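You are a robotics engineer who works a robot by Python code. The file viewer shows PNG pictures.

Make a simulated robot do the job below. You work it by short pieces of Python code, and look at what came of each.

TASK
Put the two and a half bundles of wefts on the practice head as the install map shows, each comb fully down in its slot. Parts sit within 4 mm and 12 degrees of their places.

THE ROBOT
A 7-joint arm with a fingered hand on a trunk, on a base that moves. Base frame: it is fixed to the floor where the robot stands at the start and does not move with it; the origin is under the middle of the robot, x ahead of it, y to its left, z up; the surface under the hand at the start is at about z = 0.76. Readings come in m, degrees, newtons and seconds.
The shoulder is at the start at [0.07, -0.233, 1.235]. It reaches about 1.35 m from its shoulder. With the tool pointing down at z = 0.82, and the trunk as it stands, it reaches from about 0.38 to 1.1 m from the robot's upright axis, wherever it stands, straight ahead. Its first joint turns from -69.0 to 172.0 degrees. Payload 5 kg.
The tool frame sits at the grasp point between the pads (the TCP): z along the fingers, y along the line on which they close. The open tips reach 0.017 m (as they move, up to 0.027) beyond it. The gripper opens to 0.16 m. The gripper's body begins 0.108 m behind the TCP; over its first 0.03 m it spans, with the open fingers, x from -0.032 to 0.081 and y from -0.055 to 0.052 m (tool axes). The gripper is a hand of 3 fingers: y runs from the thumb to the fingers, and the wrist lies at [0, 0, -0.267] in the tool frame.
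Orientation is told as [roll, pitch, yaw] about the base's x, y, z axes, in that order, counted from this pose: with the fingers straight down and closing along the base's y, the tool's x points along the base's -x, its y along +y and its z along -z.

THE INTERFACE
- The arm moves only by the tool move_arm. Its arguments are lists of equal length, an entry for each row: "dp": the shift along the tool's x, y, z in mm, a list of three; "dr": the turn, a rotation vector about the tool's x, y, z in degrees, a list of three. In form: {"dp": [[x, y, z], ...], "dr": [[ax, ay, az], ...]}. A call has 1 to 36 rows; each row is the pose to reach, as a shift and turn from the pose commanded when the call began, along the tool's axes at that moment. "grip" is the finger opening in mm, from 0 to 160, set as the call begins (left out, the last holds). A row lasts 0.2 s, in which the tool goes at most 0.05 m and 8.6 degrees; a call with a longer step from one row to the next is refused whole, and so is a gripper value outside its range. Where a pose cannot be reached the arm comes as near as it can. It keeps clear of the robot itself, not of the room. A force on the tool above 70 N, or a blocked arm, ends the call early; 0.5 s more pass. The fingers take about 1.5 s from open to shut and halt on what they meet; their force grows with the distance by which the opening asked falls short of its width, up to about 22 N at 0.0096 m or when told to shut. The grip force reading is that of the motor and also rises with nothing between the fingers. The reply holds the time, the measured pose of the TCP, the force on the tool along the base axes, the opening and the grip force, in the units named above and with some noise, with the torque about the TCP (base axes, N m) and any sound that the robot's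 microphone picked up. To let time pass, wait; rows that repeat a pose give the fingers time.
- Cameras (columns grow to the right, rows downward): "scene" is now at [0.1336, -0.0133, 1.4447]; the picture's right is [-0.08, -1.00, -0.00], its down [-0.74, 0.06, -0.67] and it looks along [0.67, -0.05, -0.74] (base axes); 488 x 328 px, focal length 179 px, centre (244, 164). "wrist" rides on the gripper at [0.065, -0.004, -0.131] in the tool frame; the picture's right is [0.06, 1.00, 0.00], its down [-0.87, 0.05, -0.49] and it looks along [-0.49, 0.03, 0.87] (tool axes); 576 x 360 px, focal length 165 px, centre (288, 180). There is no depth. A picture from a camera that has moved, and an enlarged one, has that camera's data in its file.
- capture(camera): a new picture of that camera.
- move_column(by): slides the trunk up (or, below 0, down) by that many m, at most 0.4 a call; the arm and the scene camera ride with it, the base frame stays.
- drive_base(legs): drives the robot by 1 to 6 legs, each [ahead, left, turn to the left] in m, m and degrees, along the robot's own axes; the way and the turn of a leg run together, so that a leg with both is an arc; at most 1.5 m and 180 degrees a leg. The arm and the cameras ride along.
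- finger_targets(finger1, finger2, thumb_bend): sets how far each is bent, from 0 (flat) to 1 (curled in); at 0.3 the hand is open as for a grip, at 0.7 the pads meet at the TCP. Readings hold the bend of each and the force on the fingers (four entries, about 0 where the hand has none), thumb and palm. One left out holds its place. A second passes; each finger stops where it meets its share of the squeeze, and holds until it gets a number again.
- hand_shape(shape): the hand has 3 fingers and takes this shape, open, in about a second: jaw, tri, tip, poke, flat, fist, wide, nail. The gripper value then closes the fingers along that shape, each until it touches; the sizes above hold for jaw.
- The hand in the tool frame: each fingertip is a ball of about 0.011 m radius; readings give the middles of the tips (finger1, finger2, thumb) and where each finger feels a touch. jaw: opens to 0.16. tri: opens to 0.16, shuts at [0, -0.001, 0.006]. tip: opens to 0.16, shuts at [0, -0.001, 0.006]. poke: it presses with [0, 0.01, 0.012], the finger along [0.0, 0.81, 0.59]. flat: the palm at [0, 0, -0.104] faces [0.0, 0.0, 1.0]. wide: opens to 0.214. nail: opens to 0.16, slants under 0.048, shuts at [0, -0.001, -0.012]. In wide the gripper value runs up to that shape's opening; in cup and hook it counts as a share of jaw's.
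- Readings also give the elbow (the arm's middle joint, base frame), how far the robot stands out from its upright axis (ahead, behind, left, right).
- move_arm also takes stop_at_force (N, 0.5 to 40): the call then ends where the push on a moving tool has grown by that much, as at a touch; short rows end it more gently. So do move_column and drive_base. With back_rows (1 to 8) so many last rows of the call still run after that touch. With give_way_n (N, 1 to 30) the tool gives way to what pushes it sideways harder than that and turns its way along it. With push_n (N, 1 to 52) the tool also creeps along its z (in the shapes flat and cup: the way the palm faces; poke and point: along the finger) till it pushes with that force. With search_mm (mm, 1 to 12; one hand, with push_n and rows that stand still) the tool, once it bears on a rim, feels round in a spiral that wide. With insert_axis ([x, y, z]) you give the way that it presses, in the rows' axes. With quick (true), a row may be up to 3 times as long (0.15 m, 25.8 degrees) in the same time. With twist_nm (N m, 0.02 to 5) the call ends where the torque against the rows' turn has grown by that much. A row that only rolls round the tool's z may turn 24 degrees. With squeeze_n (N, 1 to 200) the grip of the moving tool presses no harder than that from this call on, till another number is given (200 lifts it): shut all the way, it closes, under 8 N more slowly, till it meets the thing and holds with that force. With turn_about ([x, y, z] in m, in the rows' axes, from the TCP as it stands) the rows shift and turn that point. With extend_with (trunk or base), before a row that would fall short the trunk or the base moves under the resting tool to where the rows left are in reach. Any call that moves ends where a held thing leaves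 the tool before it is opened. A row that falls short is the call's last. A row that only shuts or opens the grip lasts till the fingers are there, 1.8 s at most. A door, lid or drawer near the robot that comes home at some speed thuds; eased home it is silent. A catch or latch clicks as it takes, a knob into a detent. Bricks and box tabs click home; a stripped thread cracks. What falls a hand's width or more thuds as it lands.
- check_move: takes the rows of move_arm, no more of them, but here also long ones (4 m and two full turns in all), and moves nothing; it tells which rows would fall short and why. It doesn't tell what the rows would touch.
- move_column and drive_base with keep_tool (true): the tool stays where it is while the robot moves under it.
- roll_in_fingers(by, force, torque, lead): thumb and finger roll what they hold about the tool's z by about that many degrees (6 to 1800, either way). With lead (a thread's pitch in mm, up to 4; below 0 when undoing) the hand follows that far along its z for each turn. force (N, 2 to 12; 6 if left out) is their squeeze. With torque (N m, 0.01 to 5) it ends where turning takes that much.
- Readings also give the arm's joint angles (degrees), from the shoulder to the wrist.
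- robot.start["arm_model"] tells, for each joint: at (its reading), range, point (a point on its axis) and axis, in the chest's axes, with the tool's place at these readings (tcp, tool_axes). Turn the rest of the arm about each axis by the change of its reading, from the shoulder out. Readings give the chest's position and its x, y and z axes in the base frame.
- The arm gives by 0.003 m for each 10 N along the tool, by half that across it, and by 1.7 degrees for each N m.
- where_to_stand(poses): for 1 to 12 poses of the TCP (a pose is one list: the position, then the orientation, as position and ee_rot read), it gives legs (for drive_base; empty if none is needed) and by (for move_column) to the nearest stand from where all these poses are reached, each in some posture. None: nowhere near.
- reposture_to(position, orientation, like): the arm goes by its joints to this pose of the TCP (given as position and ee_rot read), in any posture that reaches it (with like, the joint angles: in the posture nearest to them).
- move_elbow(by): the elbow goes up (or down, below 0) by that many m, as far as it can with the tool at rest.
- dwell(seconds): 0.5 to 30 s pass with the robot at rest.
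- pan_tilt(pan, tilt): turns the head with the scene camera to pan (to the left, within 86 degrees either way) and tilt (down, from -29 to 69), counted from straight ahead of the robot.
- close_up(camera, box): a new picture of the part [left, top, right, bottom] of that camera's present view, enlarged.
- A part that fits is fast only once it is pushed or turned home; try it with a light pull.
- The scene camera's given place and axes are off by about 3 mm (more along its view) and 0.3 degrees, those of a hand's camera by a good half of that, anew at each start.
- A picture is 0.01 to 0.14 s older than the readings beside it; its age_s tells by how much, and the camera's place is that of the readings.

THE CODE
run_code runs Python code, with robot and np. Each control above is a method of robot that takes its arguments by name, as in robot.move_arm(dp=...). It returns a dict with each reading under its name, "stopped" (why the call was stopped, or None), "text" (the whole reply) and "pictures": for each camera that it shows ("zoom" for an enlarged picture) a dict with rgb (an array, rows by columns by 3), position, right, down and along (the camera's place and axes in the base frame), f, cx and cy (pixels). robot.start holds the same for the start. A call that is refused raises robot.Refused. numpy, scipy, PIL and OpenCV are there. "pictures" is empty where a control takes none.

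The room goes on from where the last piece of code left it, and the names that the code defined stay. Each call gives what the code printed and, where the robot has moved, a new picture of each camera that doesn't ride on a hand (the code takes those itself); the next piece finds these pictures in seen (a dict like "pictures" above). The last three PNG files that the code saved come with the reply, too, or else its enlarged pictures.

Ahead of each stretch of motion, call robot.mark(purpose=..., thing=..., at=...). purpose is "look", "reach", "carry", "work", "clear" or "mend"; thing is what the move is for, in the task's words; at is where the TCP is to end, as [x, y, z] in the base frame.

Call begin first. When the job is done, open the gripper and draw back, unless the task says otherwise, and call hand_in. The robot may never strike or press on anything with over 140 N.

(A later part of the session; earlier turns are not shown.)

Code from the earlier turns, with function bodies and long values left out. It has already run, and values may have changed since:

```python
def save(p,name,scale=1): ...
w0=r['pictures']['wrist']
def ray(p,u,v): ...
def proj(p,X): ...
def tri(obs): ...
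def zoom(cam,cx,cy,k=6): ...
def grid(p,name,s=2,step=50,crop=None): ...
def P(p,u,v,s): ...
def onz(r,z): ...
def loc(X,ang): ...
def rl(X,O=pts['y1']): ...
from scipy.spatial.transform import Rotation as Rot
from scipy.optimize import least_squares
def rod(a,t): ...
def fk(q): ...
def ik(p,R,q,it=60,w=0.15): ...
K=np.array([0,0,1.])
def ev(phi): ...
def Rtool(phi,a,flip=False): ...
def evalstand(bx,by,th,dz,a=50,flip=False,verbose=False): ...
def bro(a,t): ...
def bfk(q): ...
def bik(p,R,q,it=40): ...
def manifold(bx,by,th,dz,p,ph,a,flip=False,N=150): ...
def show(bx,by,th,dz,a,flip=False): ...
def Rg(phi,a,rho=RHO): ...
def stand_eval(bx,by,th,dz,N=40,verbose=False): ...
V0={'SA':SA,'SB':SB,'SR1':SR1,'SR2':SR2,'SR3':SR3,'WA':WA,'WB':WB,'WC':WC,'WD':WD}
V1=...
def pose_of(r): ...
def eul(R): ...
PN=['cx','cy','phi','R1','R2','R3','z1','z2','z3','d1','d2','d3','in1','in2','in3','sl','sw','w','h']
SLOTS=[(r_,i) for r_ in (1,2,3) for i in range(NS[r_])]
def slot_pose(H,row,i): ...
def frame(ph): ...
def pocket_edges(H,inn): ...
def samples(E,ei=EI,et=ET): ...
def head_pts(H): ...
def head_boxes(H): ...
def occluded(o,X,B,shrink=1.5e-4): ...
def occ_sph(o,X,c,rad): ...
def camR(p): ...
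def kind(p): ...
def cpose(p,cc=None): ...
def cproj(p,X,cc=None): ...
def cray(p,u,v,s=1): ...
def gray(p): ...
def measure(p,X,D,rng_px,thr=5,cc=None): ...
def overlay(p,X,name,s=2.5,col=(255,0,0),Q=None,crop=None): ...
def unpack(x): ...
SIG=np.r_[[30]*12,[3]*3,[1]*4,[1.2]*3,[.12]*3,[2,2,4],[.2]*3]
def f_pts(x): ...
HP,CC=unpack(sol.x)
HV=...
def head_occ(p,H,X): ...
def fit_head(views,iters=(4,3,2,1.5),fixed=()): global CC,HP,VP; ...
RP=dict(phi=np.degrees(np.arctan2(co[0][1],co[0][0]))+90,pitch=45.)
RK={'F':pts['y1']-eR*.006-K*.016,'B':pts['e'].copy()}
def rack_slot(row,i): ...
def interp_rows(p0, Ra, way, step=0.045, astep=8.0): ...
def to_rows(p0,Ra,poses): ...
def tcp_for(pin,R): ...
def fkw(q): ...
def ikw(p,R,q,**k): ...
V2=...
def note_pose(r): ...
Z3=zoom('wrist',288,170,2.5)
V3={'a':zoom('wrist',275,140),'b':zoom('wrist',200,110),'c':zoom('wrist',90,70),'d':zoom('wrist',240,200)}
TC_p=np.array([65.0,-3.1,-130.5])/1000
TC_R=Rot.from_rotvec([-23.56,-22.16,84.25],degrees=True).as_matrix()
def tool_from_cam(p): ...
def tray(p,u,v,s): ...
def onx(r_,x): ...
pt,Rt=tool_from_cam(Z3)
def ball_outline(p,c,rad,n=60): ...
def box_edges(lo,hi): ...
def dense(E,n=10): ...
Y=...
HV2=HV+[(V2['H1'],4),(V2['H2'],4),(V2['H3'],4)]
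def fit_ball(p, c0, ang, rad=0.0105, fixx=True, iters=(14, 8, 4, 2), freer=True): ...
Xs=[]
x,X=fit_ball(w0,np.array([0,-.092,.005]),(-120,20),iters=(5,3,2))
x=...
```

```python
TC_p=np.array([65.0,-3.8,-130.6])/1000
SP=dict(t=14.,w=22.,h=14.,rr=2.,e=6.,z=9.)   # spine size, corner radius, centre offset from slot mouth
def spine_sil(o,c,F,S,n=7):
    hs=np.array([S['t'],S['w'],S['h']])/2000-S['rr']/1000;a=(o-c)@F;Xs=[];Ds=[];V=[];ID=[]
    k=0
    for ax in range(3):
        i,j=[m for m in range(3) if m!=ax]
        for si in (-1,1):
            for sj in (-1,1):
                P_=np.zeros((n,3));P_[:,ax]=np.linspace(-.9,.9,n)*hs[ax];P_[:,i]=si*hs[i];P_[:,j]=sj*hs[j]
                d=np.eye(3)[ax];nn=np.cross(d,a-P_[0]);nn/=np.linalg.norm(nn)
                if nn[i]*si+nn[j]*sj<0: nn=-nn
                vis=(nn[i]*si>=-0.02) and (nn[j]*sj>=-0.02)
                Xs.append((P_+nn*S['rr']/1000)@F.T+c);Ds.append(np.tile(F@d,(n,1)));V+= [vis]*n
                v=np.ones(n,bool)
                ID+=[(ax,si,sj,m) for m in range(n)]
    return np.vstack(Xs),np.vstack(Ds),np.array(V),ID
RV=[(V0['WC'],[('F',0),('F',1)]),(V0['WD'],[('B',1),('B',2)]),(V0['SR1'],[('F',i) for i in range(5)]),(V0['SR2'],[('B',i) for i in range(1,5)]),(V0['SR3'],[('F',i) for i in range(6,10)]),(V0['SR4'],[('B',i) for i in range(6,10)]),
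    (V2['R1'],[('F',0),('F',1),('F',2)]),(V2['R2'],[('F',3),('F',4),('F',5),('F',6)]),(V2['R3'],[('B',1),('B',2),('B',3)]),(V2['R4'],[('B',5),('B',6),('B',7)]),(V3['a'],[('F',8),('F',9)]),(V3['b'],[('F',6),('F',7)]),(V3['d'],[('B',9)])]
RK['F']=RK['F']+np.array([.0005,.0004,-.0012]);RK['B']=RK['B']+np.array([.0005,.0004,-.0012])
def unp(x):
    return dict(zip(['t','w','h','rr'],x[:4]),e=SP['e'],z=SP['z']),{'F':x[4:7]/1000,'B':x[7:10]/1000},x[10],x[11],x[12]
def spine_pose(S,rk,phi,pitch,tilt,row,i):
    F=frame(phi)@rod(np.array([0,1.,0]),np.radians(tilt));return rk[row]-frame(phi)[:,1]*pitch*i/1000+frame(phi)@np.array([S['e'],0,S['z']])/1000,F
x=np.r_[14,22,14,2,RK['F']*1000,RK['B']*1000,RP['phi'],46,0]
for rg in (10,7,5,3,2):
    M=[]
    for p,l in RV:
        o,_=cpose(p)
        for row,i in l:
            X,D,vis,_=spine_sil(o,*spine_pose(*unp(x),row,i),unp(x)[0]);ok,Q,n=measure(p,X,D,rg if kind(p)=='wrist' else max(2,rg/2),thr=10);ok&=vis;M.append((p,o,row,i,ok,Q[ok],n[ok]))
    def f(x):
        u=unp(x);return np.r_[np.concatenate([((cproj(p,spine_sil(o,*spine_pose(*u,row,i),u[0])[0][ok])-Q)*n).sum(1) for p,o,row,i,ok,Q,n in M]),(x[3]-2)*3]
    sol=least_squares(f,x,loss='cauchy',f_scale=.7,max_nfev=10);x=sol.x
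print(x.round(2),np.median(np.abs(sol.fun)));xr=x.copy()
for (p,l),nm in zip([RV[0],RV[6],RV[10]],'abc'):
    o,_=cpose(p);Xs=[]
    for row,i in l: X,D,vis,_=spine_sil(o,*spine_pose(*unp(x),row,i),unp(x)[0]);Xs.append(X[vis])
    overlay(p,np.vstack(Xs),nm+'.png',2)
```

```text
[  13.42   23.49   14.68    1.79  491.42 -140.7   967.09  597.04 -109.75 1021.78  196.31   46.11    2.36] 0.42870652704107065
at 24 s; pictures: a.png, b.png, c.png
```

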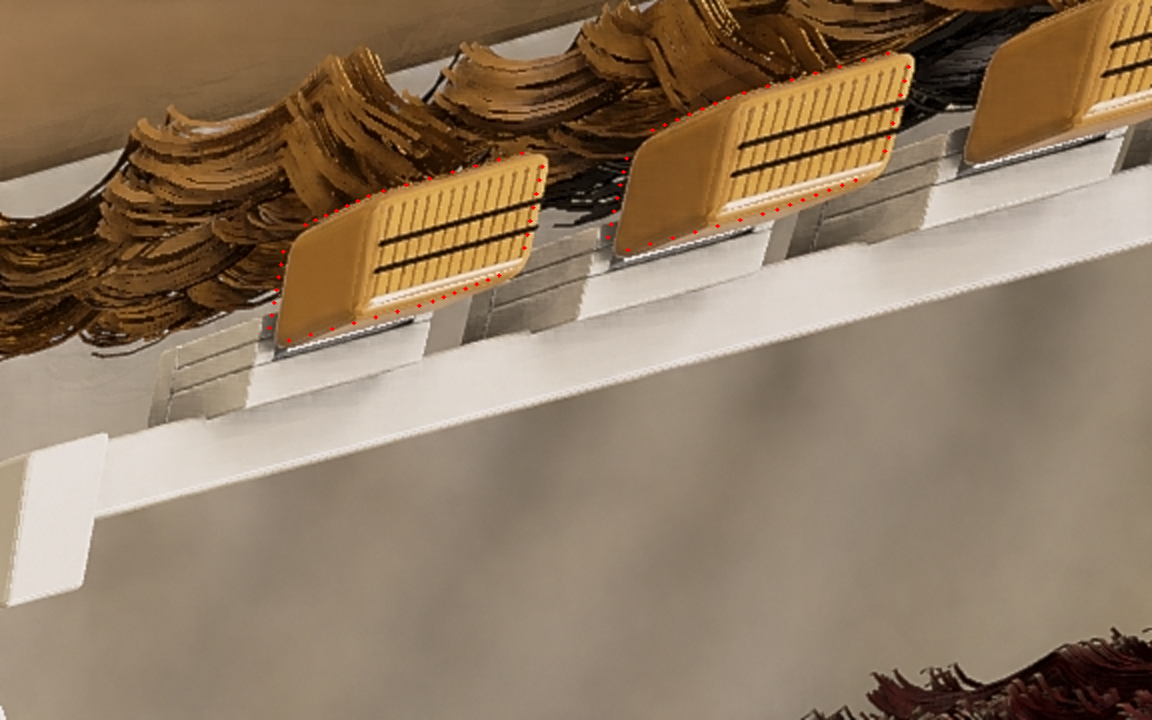

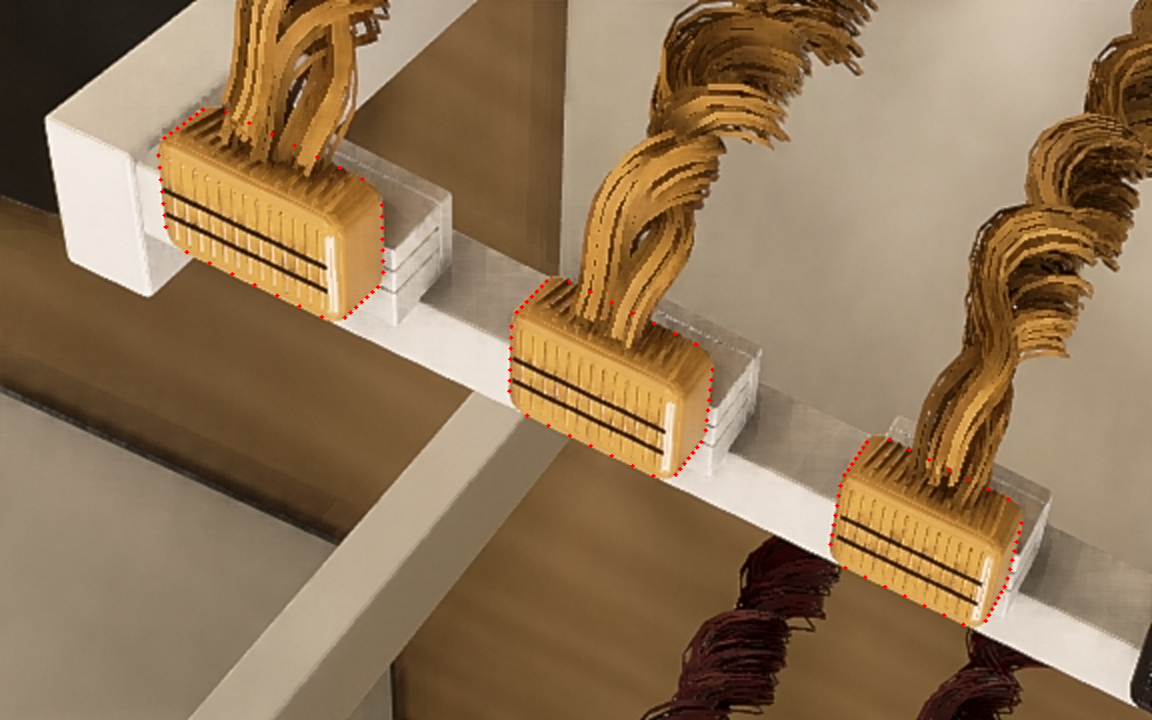

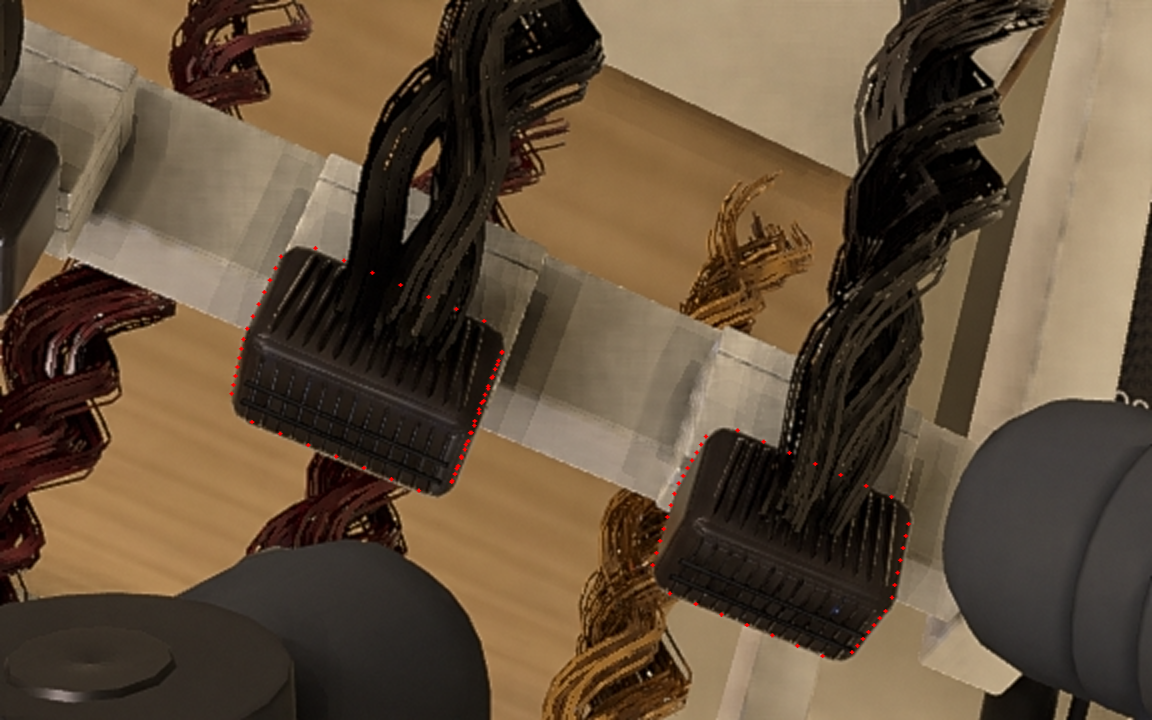

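```python
SP.update(t=13.4,w=23.4,h=14.6,rr=1.8);RK={'F':xr[4:7]/1000,'B':xr[7:10]/1000};RP.update(phi=196.35,pitch=46.05)
def chain(tipy,thumb=False,x=0,tipz=None):
    if thumb: A=np.array([[-92,5],[-82,-23],[-66,-60],[-40,-110]]);B=np.array([[-31,5.5],[-39.5,-22.5],[-59,-57],[-40,-110]]);rad=[11.5,12,14,14]
    else: A=np.array([[90,6],[81,-23],[67,-61],[41,-110]]);B=np.array([[24.3,6],[42,-17],[54,-56],[41,-110]]);rad=[10.5,11.5,13,12]
    t=(tipy-A[0,0])/(B[0,0]-A[0,0]);J=A+(B-A)*t
    if tipz is not None: J[0,1]=tipz
    out=[]
    for k in range(3):
        for s in np.linspace(0,1,9): q=J[k]+(J[k+1]-J[k])*s;out.append([x,q[0],q[1],rad[k]+(rad[k+1]-rad[k])*s*(k>0)])
    return np.array(out)/1000
def hand_sph(th,f1,f2):
    body=[[x,y,z,18] for x in (-14,16) for y in (-37,-12,12,35) for z in (-124,-145,-165,-200)]
    cam=[[x,y,z,8] for x,z in ((58,-140),(74,-128),(76,-145),(72,-160),(80,-165)) for y in (-12,5)]
    return {'thumb':chain(th,True),'f1':chain(f1,x=15),'f2':chain(f2,x=-15),'body':np.array(body)/1000,'cam':np.array(cam)/1000}
def sd_box(X,b):
    p,F,lo,hi=b;Y=(X-p)@F;d=np.maximum(lo-Y,Y-hi);return np.linalg.norm(np.maximum(d,0),axis=1)+np.minimum(d.max(1),0)
def spine_box(p,ph): c=np.array([SP['e'],0,SP['z']]);h=np.array([SP['t'],SP['w'],SP['h']])/2;return (p,frame(ph),(c-h)/1000,(c+h)/1000)
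ONRACK={('F',i) for i in range(10)}|{('B',i) for i in range(1,10)};ONHEAD=set()
def env(onrack,onhead):
    E={};Fr=frame(RP['phi'])
    for k,b in zip(SLOTS,head_boxes(HP)): E['pocket%d.%d'%k]=b
    for k in onhead: E['spine%d.%d'%k]=spine_box(*slot_pose(HP,*k))
    for k in onrack: E['spine%s%d'%k]=spine_box(*rack_slot(*k))
    for row in 'FB':
        for i in range(10): E['rp%s%d'%(row,i)]=(rack_slot(row,i)[0],Fr,np.array([-7,-12.5,-18])/1000,np.array([4.5,12.5,0])/1000)
        E['rail'+row]=(RK[row],Fr,np.array([-16,-445,-22])/1000,np.array([-6,30,-5])/1000)
        for y in (33,-447): E['post%s%d'%(row,y)]=(RK[row],Fr,np.array([-25,y-5.5,-260])/1000,np.array([-3.5,y+5.5,-5])/1000)
    return E
def sd_head(X):
    Y=X-np.array([HP['cx'],HP['cy'],973])/1000;rad=np.array([.084,.084,.125]);k0=np.linalg.norm(Y/rad,axis=1);k1=np.linalg.norm(Y/rad**2,axis=1);return k0*(k0-1)/k1
def clear(p,R,hs,E,top=3):
    out=[]
    for part,S_ in hs.items():
        X=S_[:,:3]@R.T+p
        out.append((round(float((sd_head(X)-S_[:,3]).min()*1000),1),part,'head'))
        for n,b in E.items():
            if np.linalg.norm(b[0]-p)<0.25 or n[:4] in('rail','post'): out.append((round(float((sd_box(X,b)-S_[:,3]).min()*1000),1),part,n))
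    out.sort();return out[:top]
def grasp_pose(slot,a,sgn,thy,r0=0.,d=4.5):
    p,ph=slot;Lc=SP['w']+22;rho=np.degrees(np.arcsin(15/Lc));R=Rg(ph,a,rho*sgn);fy=thy+np.sqrt(Lc**2-225)
    pin=np.array([-7.5*sgn,(thy+fy)/2,6])/1000
    g=p+frame(ph)@np.array([SP['e']+r0,0,SP['z']+SP['h']/2-d])/1000
    hs=hand_sph(thy,35,fy) if sgn>0 else hand_sph(thy,fy,110)
    return g-R@pin,R,hs
for sgn in (1,-1):
  for thy in (-12,-22,-40):
    for a in (20,28,36,45):
        p,R,hs=grasp_pose(rack_slot('F',7),a,sgn,thy);c1=clear(p,R,hs,env({('F',i) for i in range(7)},set()),1)
        E=env({('F',i) for i in range(4)}|{('B',i) for i in range(1,10)},{(1,1)})
        p,R,hs=grasp_pose(slot_pose(HP,1,0),a,sgn,thy)
        print(sgn,thy,a,'rack',c1,'L1',clear(p,R,hs,E,2),'up',clear(p+K*.017,R,hs,E,2))
```

```text
1 -12 20 rack [(-2.8, 'thumb', 'spineF6')] L1 [(-3.9, 'f1', 'postB33'), (-1.3, 'f1', 'railB')] up [(-3.0, 'thumb', 'pocket2.1'), (-0.5, 'f1', 'postB33')]
1 -12 28 rack [(-2.8, 'thumb', 'spineF6')] L1 [(-3.8, 'f1', 'postB33'), (-3.5, 'f1', 'rpB0')] up [(-2.6, 'f1', 'postB33'), (-1.6, 'thumb', 'pocket2.1')]
1 -12 36 rack [(-3.0, 'thumb', 'spineF6')] L1 [(-8.7, 'f2', 'postB33'), (-7.7, 'f1', 'rpB0')] up [(-6.8, 'f1', 'rpB0'), (-2.4, 'f1', 'postB33')]
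1 -12 45 rack [(-3.6, 'thumb', 'spineF6')] L1 [(-13.0, 'f2', 'postB33'), (-7.3, 'f2', 'railB')] up [(-9.9, 'f1', 'rpB0'), (-7.9, 'f2', 'postB33')]
1 -22 20 rack [(-2.1, 'thumb', 'spineF6')] L1 [(-13.4, 'f1', 'postB33'), (-10.9, 'f1', 'railB')] up [(-10.0, 'f1', 'postB33'), (-5.9, 'f1', 'railB')]
1 -22 28 rack [(-2.2, 'thumb', 'spineF6')] L1 [(-11.2, 'f1', 'postB33'), (-10.9, 'f1', 'railB')] up [(-11.2, 'f1', 'postB33'), (-9.7, 'f1', 'railB')]
1 -22 36 rack [(-2.3, 'thumb', 'spineF6')] L1 [(-15.7, 'f1', 'rpB0'), (-11.8, 'f2', 'postB33')] up [(-10.9, 'f1', 'railB'), (-10.7, 'f1', 'rpB0')]
1 -22 45 rack [(-2.7, 'thumb', 'spineF6')] L1 [(-17.6, 'f2', 'postB33'), (-14.9, 'f2', 'railB')] up [(-17.6, 'f1', 'rpB0'), (-10.9, 'f1', 'railB')]
1 -40 20 rack [(-0.8, 'thumb', 'spineF6')] L1 [(-17.4, 'f1', 'postB33'), (-9.7, 'f1', 'railB')] up [(-17.4, 'f1', 'postB33'), (-10.6, 'f1', 'railB')]
1 -40 28 rack [(-0.9, 'thumb', 'spineF6')] L1 [(-17.1, 'f1', 'postB33'), (-11.4, 'f1', 'railB')] up [(-17.1, 'f1', 'postB33'), (-11.1, 'f1', 'railB')]
1 -40 36 rack [(-1.0, 'thumb', 'spineF6')] L1 [(-16.9, 'f1', 'postB33'), (-14.5, 'f1', 'railB')] up [(-16.9, 'f1', 'postB33'), (-9.8, 'f1', 'railB')]
1 -40 45 rack [(-1.1, 'thumb', 'spineF6')] L1 [(-17.4, 'f1', 'postB33'), (-16.5, 'f1', 'railB')] up [(-17.4, 'f1', 'postB33'), (-13.1, 'f1', 'railB')]
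-1 -12 20 rack [(-3.2, 'thumb', 'spineF6')] L1 [(1.4, 'f1', 'pocket2.0'), (1.7, 'f2', 'head')] up [(-2.3, 'f1', 'pocket2.0'), (0.4, 'thumb', 'pocket2.1')]
-1 -12 28 rack [(-3.7, 'thumb', 'spineF6')] L1 [(2.4, 'thumb', 'head'), (3.3, 'f1', 'head')] up [(-0.7, 'f1', 'pocket2.0'), (1.4, 'thumb', 'pocket2.1')]
-1 -12 36 rack [(-4.1, 'thumb', 'spineF6')] L1 [(2.4, 'thumb', 'head'), (3.3, 'f1', 'head')] up [(0.7, 'f1', 'pocket2.0'), (2.4, 'thumb', 'pocket2.1')]
-1 -12 45 rack [(-4.3, 'thumb', 'spineF6')] L1 [(-4.8, 'f1', 'postB33'), (1.6, 'cam', 'spineB2')] up [(2.1, 'f1', 'pocket2.0'), (2.8, 'thumb', 'head')]
-1 -22 20 rack [(-2.2, 'thumb', 'spineF6')] L1 [(1.3, 'f1', 'pocket2.0'), (2.4, 'thumb', 'head')] up [(-2.5, 'f1', 'pocket2.0'), (-0.3, 'thumb', 'pocket2.1')]
-1 -22 28 rack [(-2.6, 'thumb', 'spineF6')] L1 [(2.4, 'thumb', 'head'), (3.3, 'f1', 'head')] up [(-1.0, 'f1', 'pocket2.0'), (1.0, 'thumb', 'pocket2.1')]
-1 -22 36 rack [(-3.0, 'thumb', 'spineF6')] L1 [(-4.7, 'cam', 'spineB1'), (2.5, 'thumb', 'head')] up [(0.5, 'f1', 'pocket2.0'), (2.0, 'thumb', 'pocket2.1')]
-1 -22 45 rack [(-3.3, 'thumb', 'spineF6')] L1 [(-4.2, 'cam', 'spineB2'), (-3.6, 'cam', 'spineB1')] up [(-5.9, 'cam', 'spineB1'), (1.9, 'f1', 'pocket2.0')]
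-1 -40 20 rack [(-0.9, 'thumb', 'spineF6')] L1 [(2.4, 'thumb', 'head'), (3.3, 'f1', 'head')] up [(-2.9, 'f1', 'pocket2.0'), (-1.4, 'thumb', 'pocket2.1')]
-1 -40 28 rack [(-1.0, 'thumb', 'spineF6')] L1 [(2.5, 'thumb', 'head'), (3.3, 'f1', 'head')] up [(-1.4, 'f1', 'pocket2.0'), (0.1, 'thumb', 'pocket2.1')]
-1 -40 36 rack [(-1.1, 'thumb', 'spineF6')] L1 [(-5.0, 'cam', 'spineB1'), (2.6, 'thumb', 'head')] up [(0.1, 'f1', 'pocket2.0'), (1.3, 'thumb', 'pocket2.1')]
-1 -40 45 rack [(-1.4, 'thumb', 'spineF6')] L1 [(-6.5, 'cam', 'spineB1'), (-5.9, 'cam', 'rpB1')] up [(-6.8, 'cam', 'spineB1'), (1.4, 'f1', 'pocket2.0')]
at 24 s; pictures: none, as the robot has not moved
```

```python
ALLB={('B',i) for i in range(1,10)}
for sgn,thy,a,r0,d in [(1,-30,35,2,5),(1,-40,35,2,5),(1,-30,42,2,5)]:
    print('==',sgn,thy,a,r0,d)
    p,R,hs=grasp_pose(rack_slot('F',7),a,sgn,thy,r0,d);print('rack',clear(p,R,hs,env({('F',i) for i in range(7)},set()),2))
    for k in [(1,1),(1,2),(1,5),(2,0),(2,1),(2,3),(3,0),(3,2)]:
        E=env({('F',i) for i in range(4)}|ALLB,{s for s in SLOTS if s[0]<=k[0] and s!=k})
        p,R,hs=grasp_pose(slot_pose(HP,*k),a,sgn,thy,r0,d)
        print(k,clear(p,R,hs,E,2),'up',clear(p+K*.017,R,hs,E,2))
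print()
for thy in (-8,-15,-22):
  for a in (30,34,38):
    for r0,d in ((2,5),(3,5)):
        sgn=-1
        p,R,hs=grasp_pose(rack_slot('F',7),a,sgn,thy,r0,d);c1=clear(p,R,hs,env({('F',i) for i in range(7)},set()),1)
        E=env({('F',i) for i in range(4)}|ALLB,{(1,1)})
        p,R,hs=grasp_pose(slot_pose(HP,1,0),a,sgn,thy,r0,d)
        print(thy,a,r0,d,'rack',c1[0][0],'L1',clear(p,R,{k:v for k,v in hs.items() if k in('cam','body')},E,1),clear(p,R,hs,E,1),'up',clear(p+K*.017,R,hs,E,1))
```

```text
== 1 -30 35 2 5
rack [(-1.8, 'thumb', 'spineF6'), (4.5, 'thumb', 'rpF7')]
(1, 1) [(-0.2, 'f1', 'postF33'), (3.8, 'f2', 'spine1.0')] up [(1.9, 'thumb', 'pocket2.2'), (4.8, 'thumb', 'head')]
(1, 2) [(3.8, 'f2', 'spine1.1'), (4.5, 'thumb', 'head')] up [(1.9, 'thumb', 'pocket2.3'), (4.8, 'thumb', 'head')]
(1, 5) [(3.8, 'f2', 'spine1.4'), (4.5, 'thumb', 'head')] up [(1.9, 'thumb', 'pocket2.6'), (4.8, 'thumb', 'head')]
(2, 0) [(4.5, 'thumb', 'pocket2.0'), (5.2, 'f2', 'pocket2.0')] up [(7.3, 'thumb', 'pocket3.0'), (9.8, 'thumb', 'spine2.1')]
(2, 1) [(3.8, 'f2', 'spine2.0'), (4.5, 'thumb', 'pocket2.1')] up [(7.5, 'f2', 'pocket3.0'), (7.5, 'thumb', 'pocket3.1')]
(2, 3) [(3.8, 'f2', 'spine2.2'), (4.5, 'thumb', 'pocket2.3')] up [(7.4, 'thumb', 'pocket3.3'), (8.1, 'f2', 'pocket3.2')]
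(3, 0) [(2.5, 'thumb', 'spine3.1'), (4.5, 'thumb', 'pocket3.0')] up [(7.2, 'thumb', 'spine3.1'), (19.2, 'thumb', 'pocket3.0')]
(3, 2) [(1.3, 'f2', 'spine3.1'), (2.5, 'thumb', 'spine3.3')] up [(7.2, 'thumb', 'spine3.3'), (7.8, 'f2', 'spine3.1')]
== 1 -40 35 2 5
rack [(-1.1, 'thumb', 'spineF6'), (4.5, 'thumb', 'rpF7')]
(1, 1) [(3.0, 'f2', 'spine1.0'), (4.5, 'thumb', 'head')] up [(2.0, 'thumb', 'pocket2.2'), (4.8, 'thumb', 'head')]
(1, 2) [(3.0, 'f2', 'spine1.1'), (4.5, 'thumb', 'head')] up [(2.0, 'thumb', 'pocket2.3'), (4.8, 'thumb', 'head')]
(1, 5) [(3.0, 'f2', 'spine1.4'), (4.5, 'thumb', 'head')] up [(2.0, 'thumb', 'pocket2.6'), (4.8, 'thumb', 'head')]
(2, 0) [(4.6, 'thumb', 'pocket2.0'), (5.2, 'f2', 'pocket2.0')] up [(7.4, 'thumb', 'pocket3.0'), (9.9, 'thumb', 'spine2.1')]
(2, 1) [(3.0, 'f2', 'spine2.0'), (4.6, 'thumb', 'pocket2.1')] up [(7.5, 'f2', 'pocket3.0'), (7.5, 'thumb', 'pocket3.1')]
(2, 3) [(3.0, 'f2', 'spine2.2'), (4.6, 'thumb', 'pocket2.3')] up [(7.4, 'thumb', 'pocket3.3'), (8.1, 'f2', 'pocket3.2')]
(3, 0) [(2.5, 'thumb', 'spine3.1'), (4.6, 'thumb', 'pocket3.0')] up [(7.3, 'thumb', 'spine3.1'), (19.3, 'thumb', 'pocket3.0')]
(3, 2) [(0.7, 'f2', 'spine3.1'), (2.5, 'thumb', 'spine3.3')] up [(7.3, 'thumb', 'spine3.3'), (7.8, 'f2', 'spine3.1')]
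== 1 -30 42 2 5
rack [(-1.9, 'thumb', 'spineF6'), (4.5, 'thumb', 'rpF7')]
(1, 1) [(-1.7, 'f1', 'postF33'), (4.2, 'f2', 'spine1.0')] up [(2.8, 'thumb', 'pocket2.2'), (4.4, 'f1', 'postF33')]
(1, 2) [(4.2, 'f2', 'spine1.1'), (4.5, 'thumb', 'head')] up [(2.8, 'thumb', 'pocket2.3'), (4.8, 'thumb', 'head')]
(1, 5) [(4.2, 'f2', 'spine1.4'), (4.5, 'thumb', 'head')] up [(2.8, 'thumb', 'pocket2.6'), (4.8, 'thumb', 'head')]
(2, 0) [(4.5, 'thumb', 'pocket2.0'), (5.2, 'f2', 'pocket2.0')] up [(7.4, 'thumb', 'pocket3.0'), (9.8, 'thumb', 'spine2.1')]
(2, 1) [(4.2, 'f2', 'spine2.0'), (4.5, 'thumb', 'pocket2.1')] up [(7.5, 'f2', 'pocket3.0'), (7.5, 'thumb', 'pocket3.1')]
(2, 3) [(4.2, 'f2', 'spine2.2'), (4.5, 'thumb', 'pocket2.3')] up [(7.4, 'thumb', 'pocket3.3'), (8.1, 'f2', 'pocket3.2')]
(3, 0) [(2.5, 'thumb', 'spine3.1'), (4.5, 'thumb', 'pocket3.0')] up [(7.2, 'thumb', 'spine3.1'), (19.2, 'thumb', 'pocket3.0')]
(3, 2) [(1.7, 'f2', 'spine3.1'), (2.5, 'thumb', 'spine3.3')] up [(7.2, 'thumb', 'spine3.3'), (7.8, 'f2', 'spine3.1')]

-8 30 2 5 rack -4.1 L1 [(11.9, 'cam', 'spineB1')] [(4.4, 'thumb', 'head')] up [(1.8, 'f1', 'pocket2.0')]
-8 30 3 5 rack -3.7 L1 [(11.9, 'cam', 'spineB1')] [(4.7, 'thumb', 'pocket1.0')] up [(2.6, 'f1', 'pocket2.0')]
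-8 34 2 5 rack -4.1 L1 [(7.8, 'cam', 'spineB1')] [(4.4, 'thumb', 'head')] up [(2.4, 'f1', 'pocket2.0')]
-8 34 3 5 rack -3.6 L1 [(7.8, 'cam', 'spineB1')] [(4.7, 'thumb', 'pocket1.0')] up [(3.2, 'f1', 'pocket2.0')]
-8 38 2 5 rack -4.0 L1 [(7.3, 'cam', 'spineB1')] [(1.4, 'f1', 'postB33')] up [(3.0, 'f1', 'pocket2.0')]
-8 38 3 5 rack -3.5 L1 [(7.3, 'cam', 'spineB1')] [(0.8, 'f1', 'postB33')] up [(3.8, 'f1', 'pocket2.0')]
-15 30 2 5 rack -3.4 L1 [(8.4, 'cam', 'spineB1')] [(4.4, 'thumb', 'head')] up [(1.6, 'f1', 'pocket2.0')]
-15 30 3 5 rack -3.1 L1 [(8.4, 'cam', 'spineB1')] [(4.7, 'thumb', 'pocket1.0')] up [(2.5, 'f1', 'pocket2.0')]
-15 34 2 5 rack -3.4 L1 [(2.1, 'cam', 'spineB1')] [(2.1, 'cam', 'spineB1')] up [(2.2, 'f1', 'pocket2.0')]
-15 34 3 5 rack -3.0 L1 [(2.1, 'cam', 'spineB1')] [(2.1, 'cam', 'spineB1')] up [(3.1, 'f1', 'pocket2.0')]
-15 38 2 5 rack -3.4 L1 [(0.7, 'cam', 'spineB1')] [(0.7, 'cam', 'spineB1')] up [(2.8, 'f1', 'pocket2.0')]
-15 38 3 5 rack -3.0 L1 [(0.7, 'cam', 'spineB1')] [(0.7, 'cam', 'spineB1')] up [(3.7, 'f1', 'pocket2.0')]
-22 30 2 5 rack -2.7 L1 [(7.2, 'cam', 'spineB1')] [(4.4, 'thumb', 'head')] up [(1.4, 'f1', 'pocket2.0')]
-22 30 3 5 rack -2.4 L1 [(7.2, 'cam', 'spineB1')] [(4.7, 'thumb', 'pocket1.0')] up [(2.3, 'f1', 'pocket2.0')]
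-22 34 2 5 rack -2.8 L1 [(-1.2, 'cam', 'spineB1')] [(-1.2, 'cam', 'spineB1')] up [(2.1, 'f1', 'pocket2.0')]
-22 34 3 5 rack -2.4 L1 [(-1.2, 'cam', 'spineB1')] [(-1.2, 'cam', 'spineB1')] up [(2.9, 'f1', 'pocket2.0')]
-22 38 2 5 rack -2.8 L1 [(-5.9, 'cam', 'spineB1')] [(-5.9, 'cam', 'spineB1')] up [(2.7, 'f1', 'pocket2.0')]
-22 38 3 5 rack -2.4 L1 [(-5.9, 'cam', 'spineB1')] [(-5.9, 'cam', 'spineB1')] up [(3.5, 'f1', 'pocket2.0')]
at 24 s; pictures: none, as the robot has not moved
```

```python
r=robot.finger_targets(finger1=0.55,finger2=0.69,thumb_bend=0.565);print(r['text'][:520])
w=note_pose(r)
ZF=zoom('wrist',275,172,3)
Xs=[]
for c,ang in [(r['fingertips'][2],(-110,30)),(r['fingertips'][0],(110,260)),(r['fingertips'][1],(120,270))]:
    x,X=fit_ball(ZF,np.array(c)+[0,.002,-.002],ang);print(x.round(2));Xs.append(X)
_=overlay(ZF,np.vstack(Xs),'a.png')
```

```text
time: 24.9
position: [0.3267, 0.2308, 1.0292]
ee_rot: [-13.2, -32.6, 40.4]
wrist_force: [-0.3, -0.5, 0.1]
mean force: [-0.22, -0.1, 0.02]
ft_torque: [-0.03, 0.0, -0.01]
width: 0.0669
finger_force: 0.0
shape: fingers
bend: [0.55, 0.69, 0.56]
finger forces: [0.0, 0.0, 0.0, 0.0, 0.0, 0.1]
fingertips: [[0.0141, 0.0403, 0.0054], [-0.0156, 0.013, 0.0072], [-0.0009, -0.0405, 0.004]]
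joint angles: [89.2, -7.3, -117.3, 135.6, -79.6, -54.0, 84.5]
elbow: [0.3822, -0.1406, 1.483]
trunk travel left (down, up): [-0.895, 0.045]
r
[-37.33   5.44  11.15]
[42.27  7.71 10.46]
[14.71  6.6  10.11]
at 25 s; pictures: scene, a.png
```

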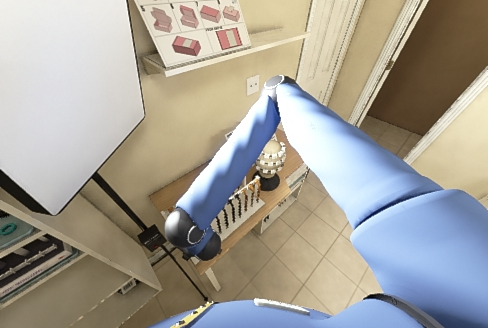

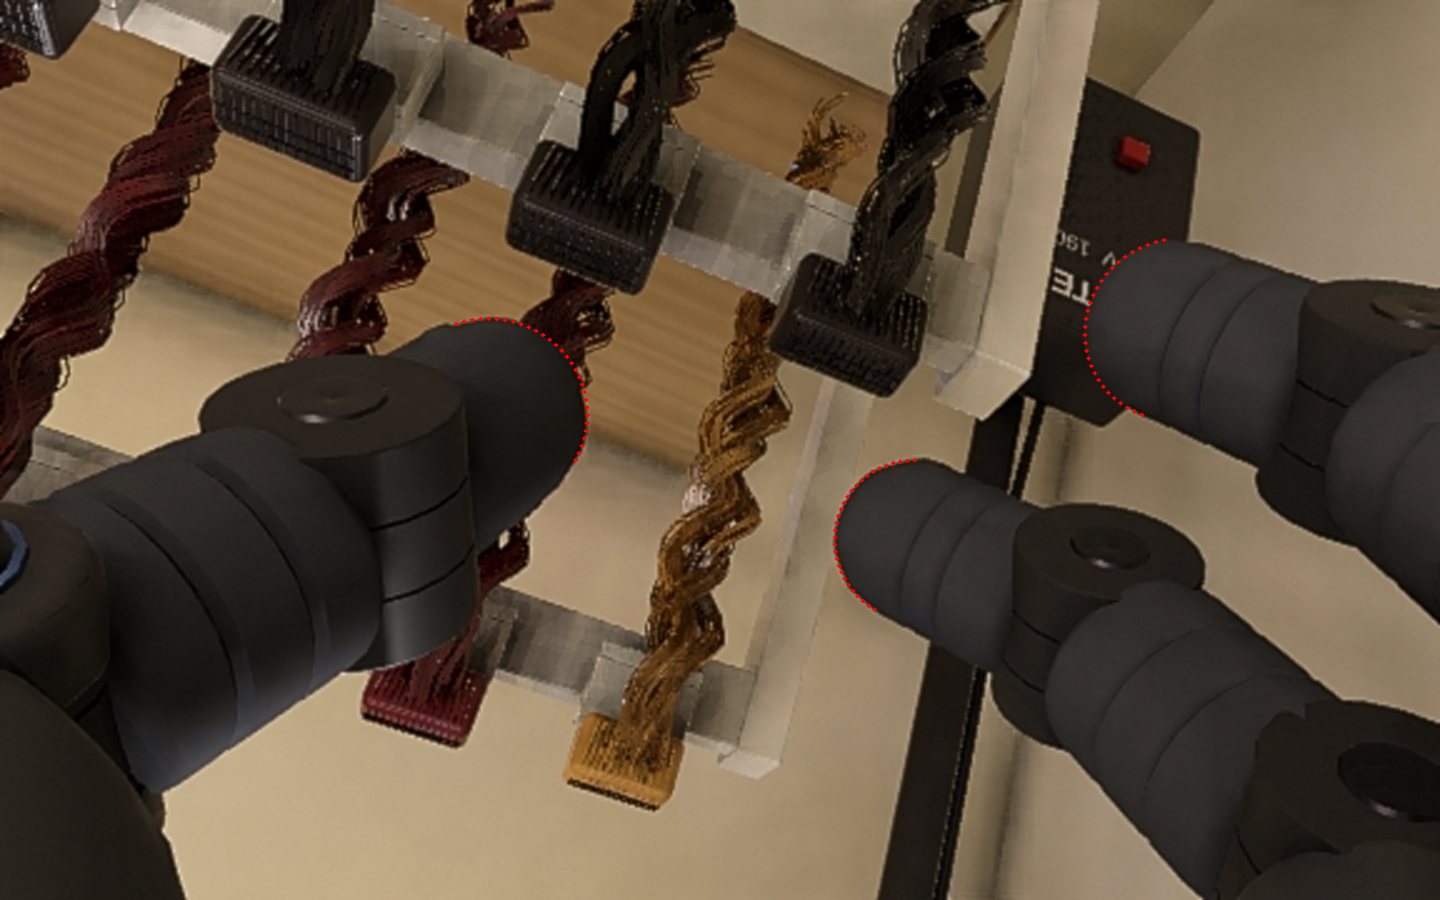

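```python
TILT=2.3
def wpic(): return robot.capture(camera='wrist')['pictures']['wrist']
def zoom_at(w,X,k=6):
    u,v=cproj(w,X)[0];return zoom('wrist',u+.5,v+.5,k)
def hand_mask(p,X,tips,grow=0.0015):
    pt,Rt=tool_from_cam(p);o,_=cpose(p);hs=hand_sph(*tips);S_=np.vstack([hs['thumb'],hs['f1'],hs['f2']]);Cc=S_[:,:3]@Rt.T+pt-o
    d=X-o;L=np.linalg.norm(d,axis=1);d=d/L[:,None];t=np.clip(Cc@d.T,0,L[None,:]+0.004)
    dist=np.linalg.norm(Cc[:,None]-t[...,None]*d[None],axis=2);return (dist<S_[:,3:4]+grow).any(0)
def rack_spine(row,i,dl=np.zeros(3)):
    p,ph=rack_slot(row,i);Fr=frame(ph);return p+Fr@(np.array([SP['e'],0,SP['z']])+dl)/1000,Fr@rod(np.array([0,1.,0]),np.radians(TILT))
def sil_ok(vis,ID): return vis&np.array([not(a==1 and si==1 and sj==-1 and 0<m<6) for a,si,sj,m in ID])
def fit_rack(pics,combs,tips,iters=(12,8,5,3,2),show=None):
    x=np.zeros(3+len(combs))
    def sil(p,o,x,j): return spine_sil(o,*rack_spine(*combs[j],x[:3]+[0,x[3+j],0]),SP)
    for rg in iters:
        M=[]
        for p in pics:
            o,_=cpose(p)
            for j in range(len(combs)):
                X,D,vis,ID=sil(p,o,x,j);ok,Q,n=measure(p,X,D,rg,thr=10);ok&=sil_ok(vis,ID)&~hand_mask(p,X,tips)
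                if ok.any():M.append((p,o,j,ok,Q[ok],n[ok]))
        def f(x):
            e=np.concatenate([((cproj(p,sil(p,o,x,j)[0][ok])-Q)*n).sum(1) for p,o,j,ok,Q,n in M])/max(.7,rg/4)
            return np.r_[np.sign(e)*np.sqrt(np.log1p(e*e)),x[:3]/1.5,x[3:]/.25]
        sol=least_squares(f,x,max_nfev=8);x=sol.x
    if show:
        p=pics[0];o,_=cpose(p);overlay(p,np.vstack([sil(p,o,x,j)[0][ok] for pp,o_,j,ok,Q,n in M if pp is p]),show,2)
    return x,sum(m[3].sum() for m in M),np.median(np.abs(sol.fun))
def now(): return tool_from_cam(wpic())
def go(way,step=0.045,astep=8.,start=None,**k):
    p0,Ra=start or now();return robot.move_arm(**to_rows(p0,Ra,interp_rows(p0,Ra,way,step,astep)),**k)
def brief(r): print({k:r.get(k) for k in('stopped','time','wrist_force','bend','finger forces','joint angles')},[k for k in r if k not in BK])
BK=set(r.keys())
TH=np.array([0,-37.3,5.4])/1000;tips=(-37.3,42.3,14.7)
w=wpic();pics=[zoom_at(w,(rack_spine('F',9)[0]+rack_spine('F',8)[0])/2),zoom_at(w,(rack_spine('F',7)[0]+rack_spine('F',6)[0])/2,5)]
combs=[('F',9),('F',8),('F',7),('F',6)]
x,n,m=fit_rack(pics,combs,tips);print(x.round(2),n,m)
RHO=19.5;R0G,DG=2.0,5.0
def pick_pose(key,dl,a=35,sgn=1,TH=TH,gap=0.0):
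    c,Fr=rack_spine(*key,dl);R=Rg(RP['phi'],a,RHO*sgn)
    th=c+Fr@np.array([R0G,SP['w']/2+11.4+gap,SP['h']/2-DG])/1000
    return th-R@TH,R
pg,R=pick_pose(('F',9),x[:3]+[0,x[3],0])
robot.mark(purpose='reach',thing='black weft',at=pg.round(4).tolist())
r=go([(pg-R[:,2]*0.022,R)],step=0.025);brief(r)
w=wpic();pt,Rt=tool_from_cam(w);print(((pt-(pg-R[:,2]*0.022))@frame(RP['phi'])*1000).round(2),Rot.from_matrix(Rt@R.T).as_rotvec(degrees=True).round(2))
pics=[zoom_at(w,(rack_spine('F',9)[0]+rack_spine('F',8)[0])/2,4),zoom_at(w,(rack_spine('F',7)[0]+rack_spine('F',6)[0])/2,3.5)]
x2,n,m=fit_rack(pics,combs,tips,show='a.png');print(x2.round(2),n,m)
```

```text
[ 1.1  -0.92  1.26  0.46  0.05 -0.18 -0.35] 187 0.43549942678248815
{'stopped': None, 'time': 25.9, 'wrist_force': [0.3, 0.0, 0.5], 'bend': [0.55, 0.69, 0.56], 'finger forces': [0.0, 0.0, 0.0, 0.0, 0.0, 0.0], 'joint angles': [88.7, -11.0, -120.4, 130.7, -74.6, -54.7, 82.5]} ["joints allow a turn about the tool's z of"]
[ 0.03 -0.51 -3.34] [-0.05  0.13  0.09]
[ 0.38 -0.19  0.41  0.12  0.13 -0.15 -0.12] 171 0.458411445220488
at 26 s; pictures: scene, a.png
```

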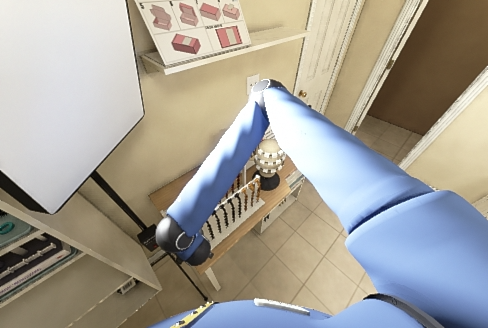

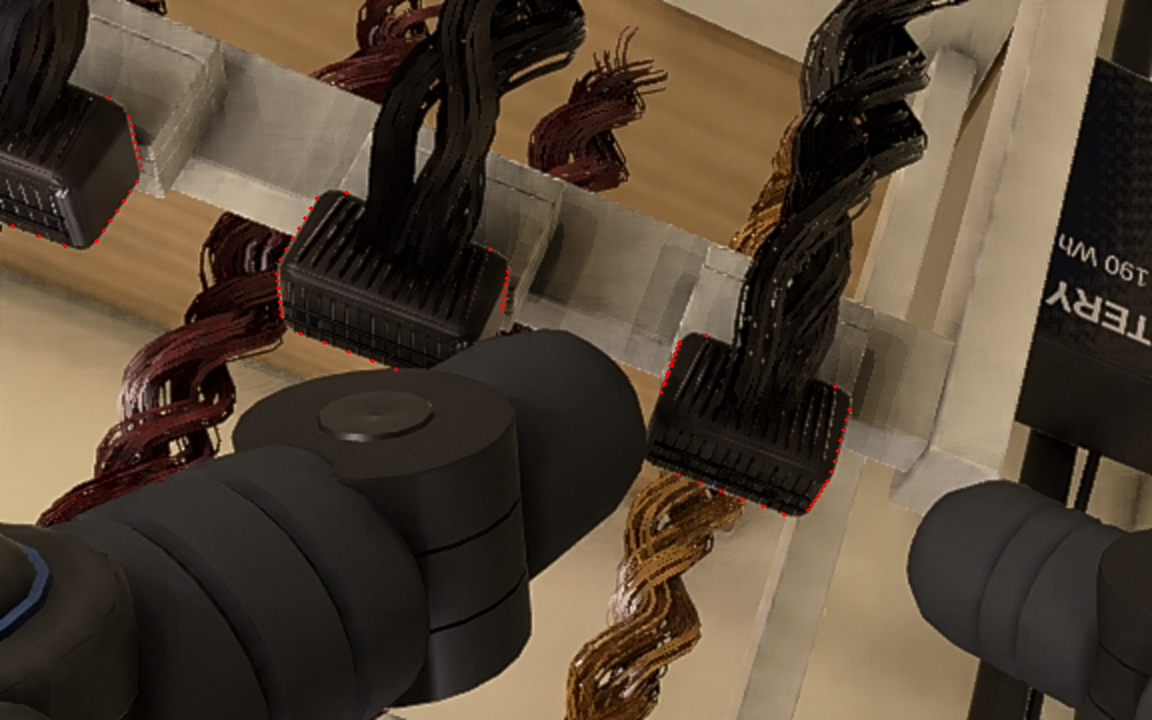

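```python
pg,R=pick_pose(('F',9),x2[:3]+[0,x2[3],0])
r=go([(pg,R)],step=0.008,stop_at_force=6);brief(r);print(r['text'][:700])
w=wpic();pt,Rt=tool_from_cam(w);print(((pt-pg)@frame(RP['phi'])*1000).round(2),Rot.from_matrix(Rt@R.T).as_rotvec(degrees=True).round(2))
pics=[zoom_at(w,(rack_spine('F',9)[0]*2+rack_spine('F',8)[0])/3,4),zoom_at(w,(rack_spine('F',7)[0]+rack_spine('F',6)[0])/2,3)]
x3,n,m=fit_rack(pics,combs,tips,show='a.png');print(x3.round(2),n,m)
```

```text
{'stopped': "stopped in row 3: the force on the tool changed by as much as was asked; the commanded pose now lies on the row's line, as far along as the tool got", 'time': 27.6, 'wrist_force': [-2.7, 5.2, 0.4], 'bend': [0.55, 0.69, 0.54], 'finger forces': [0.0, 0.1, 0.1, 0.0, 6.0, 0.0], 'joint angles': [87.2, -9.9, -120.6, 128.3, -72.1, -55.4, 77.7]} ['touch', "joints allow a turn about the tool's z of", 'stopped in row 3']
time: 27.6
position: [0.3506, 0.2631, 0.9784]
ee_rot: [-13.4, -32.6, 40.0]
wrist_force: [-2.7, 5.2, 0.4]
ft_torque: [-0.11, -0.03, 0.07]
width: 0.0681
finger_force: 2.9
shape: fingers
bend: [0.55, 0.69, 0.54]
finger forces: [0.0, 0.1, 0.1, 0.0, 6.0, 0.0]
fingertips: [[0.0141, 0.0403, 0.0054], [-0.0156, 0.013, 0.0072], [0.0005, -0.0413, 0.0038]]
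touch: [-, -, [0.0062, -0.0532, -0.0005]]
joint angles: [87.2, -9.9, -120.6, 128.3, -72.1, -55.4, 77.7]
elbow: [0.3869, -0.1148, 1.4542]
joints allow a turn about the tool's z of: [100.0, -250.0]
trunk travel left (down, up): [-0.89, 0.05]
robot x, y, heading: [-0.1304, 0.2345, -24.1]
stands out: [0.709, 0.28, 0.28, 0.313]
chest position: [-0.127, 0.2
[-0.15 -0.94  2.17] [-0.3  -0.03  0.12]
[ 0.94  0.02  0.76 -0.16 -0.09  0.18  0.07] 114 0.6005410730092513
at 28 s; pictures: scene, a.png
```

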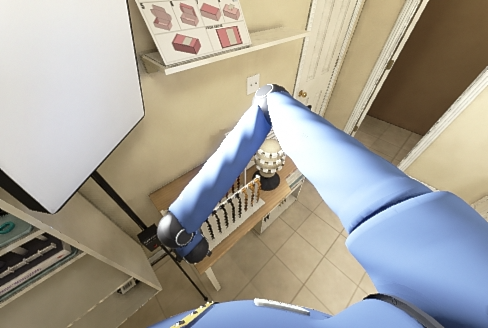

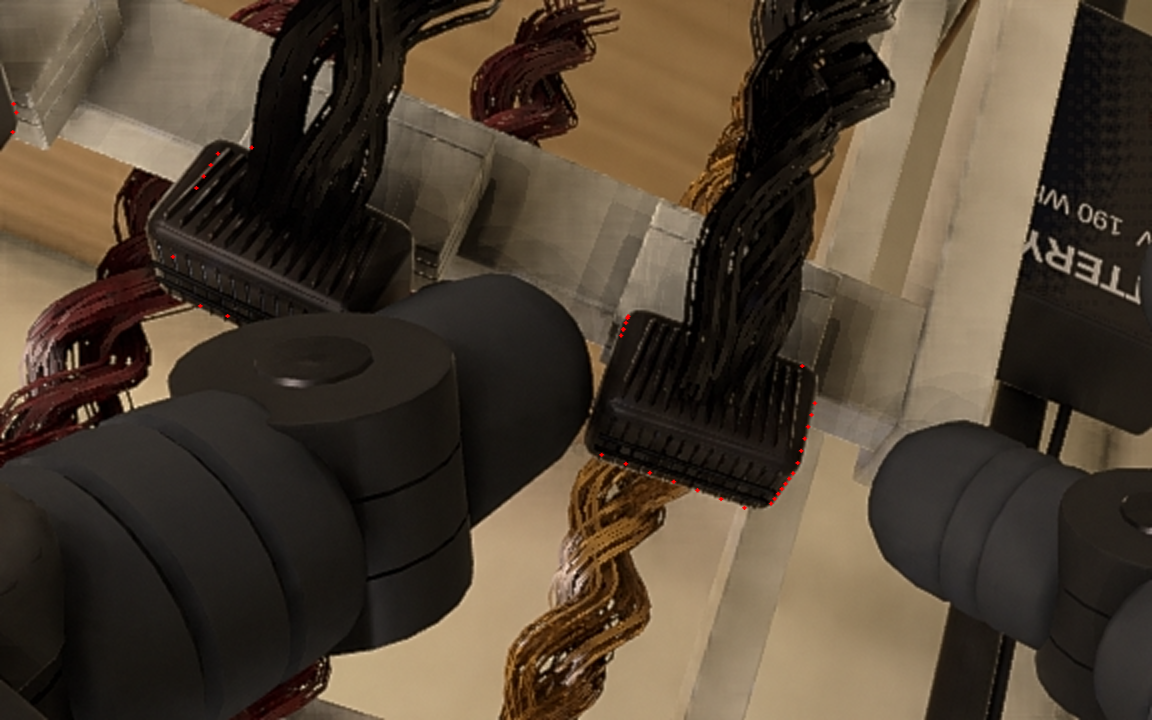

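```python
Fr=frame(RP['phi'])
r=go([(pt+Fr@np.array([0,-1.3,-1.7])/1000,Rt)],squeeze_n=12);brief(r);print(r['fingertips'],r.get('touch'))
w=wpic();pt,Rt=tool_from_cam(w);print(((pt-pg)@Fr*1000).round(2))
p1=zoom_at(w,(rack_spine('F',9)[0]*2+rack_spine('F',8)[0])/3,4);grid(p1,'a.png',2)
r=robot.finger_targets(finger2=0.8,thumb_bend=0.62);print(r['text'][:700])
w=wpic();pt,Rt=tool_from_cam(w);print(((pt-pg)@Fr*1000).round(2))
p2=zoom_at(w,(rack_spine('F',9)[0]*2+rack_spine('F',8)[0])/3,4);grid(p2,'b.png',2)
```

```text
{'stopped': None, 'time': 29.4, 'wrist_force': [-0.7, 0.5, 1.1], 'bend': [0.55, 0.69, 0.55], 'finger forces': [0.1, 0.0, 0.0, 0.0, 1.8, 0.0], 'joint angles': [87.1, -10.0, -120.6, 128.1, -72.1, -55.3, 77.7]} ['touch', "joints allow a turn about the tool's z of"]
[[0.0141, 0.0403, 0.0054], [-0.0156, 0.013, 0.0072], [0.0003, -0.0403, 0.0039]] [None, None, [0.0015, -0.0446, 0.0015]]
[-0.99 -0.61  2.44]
time: 31.1
position: [0.353, 0.2627, 0.9785]
ee_rot: [-13.4, -32.6, 39.8]
wrist_force: [3.8, -5.3, -0.5]
mean force: [1.56, -2.49, 0.69]
ft_torque: [-0.06, -0.03, -0.02]
width: 0.0629
finger_force: 6.7
shape: fingers
bend: [0.55, 0.73, 0.59]
finger forces: [0.0, 3.3, 0.0, 0.1, 8.7, 0.0]
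fingertips: [[0.0141, 0.0403, 0.0054], [-0.0146, 0.0033, 0.0034], [-0.0004, -0.0366, 0.0058]]
touch: [-, [-0.0121, -0.0045, 0.0017], [-0.0033, -0.0269, 0.0052]]
joint angles: [87.1, -9.9, -120.6, 128.1, -72.1, -55.4, 77.6]
elbow: [0.3892, -0.1148, 1.4562]
trunk travel left (down, up): [-0.89, 0.05]
robot x, y, heading: [-0.1303, 0.2345, -24.2]
stands out: [0.71, 0.28, 0.28, 0.315]
chest position: [-0.1278, 0.
[-2.12  1.03  1.95]
at 31 s; pictures: scene, a.png, b.png
```

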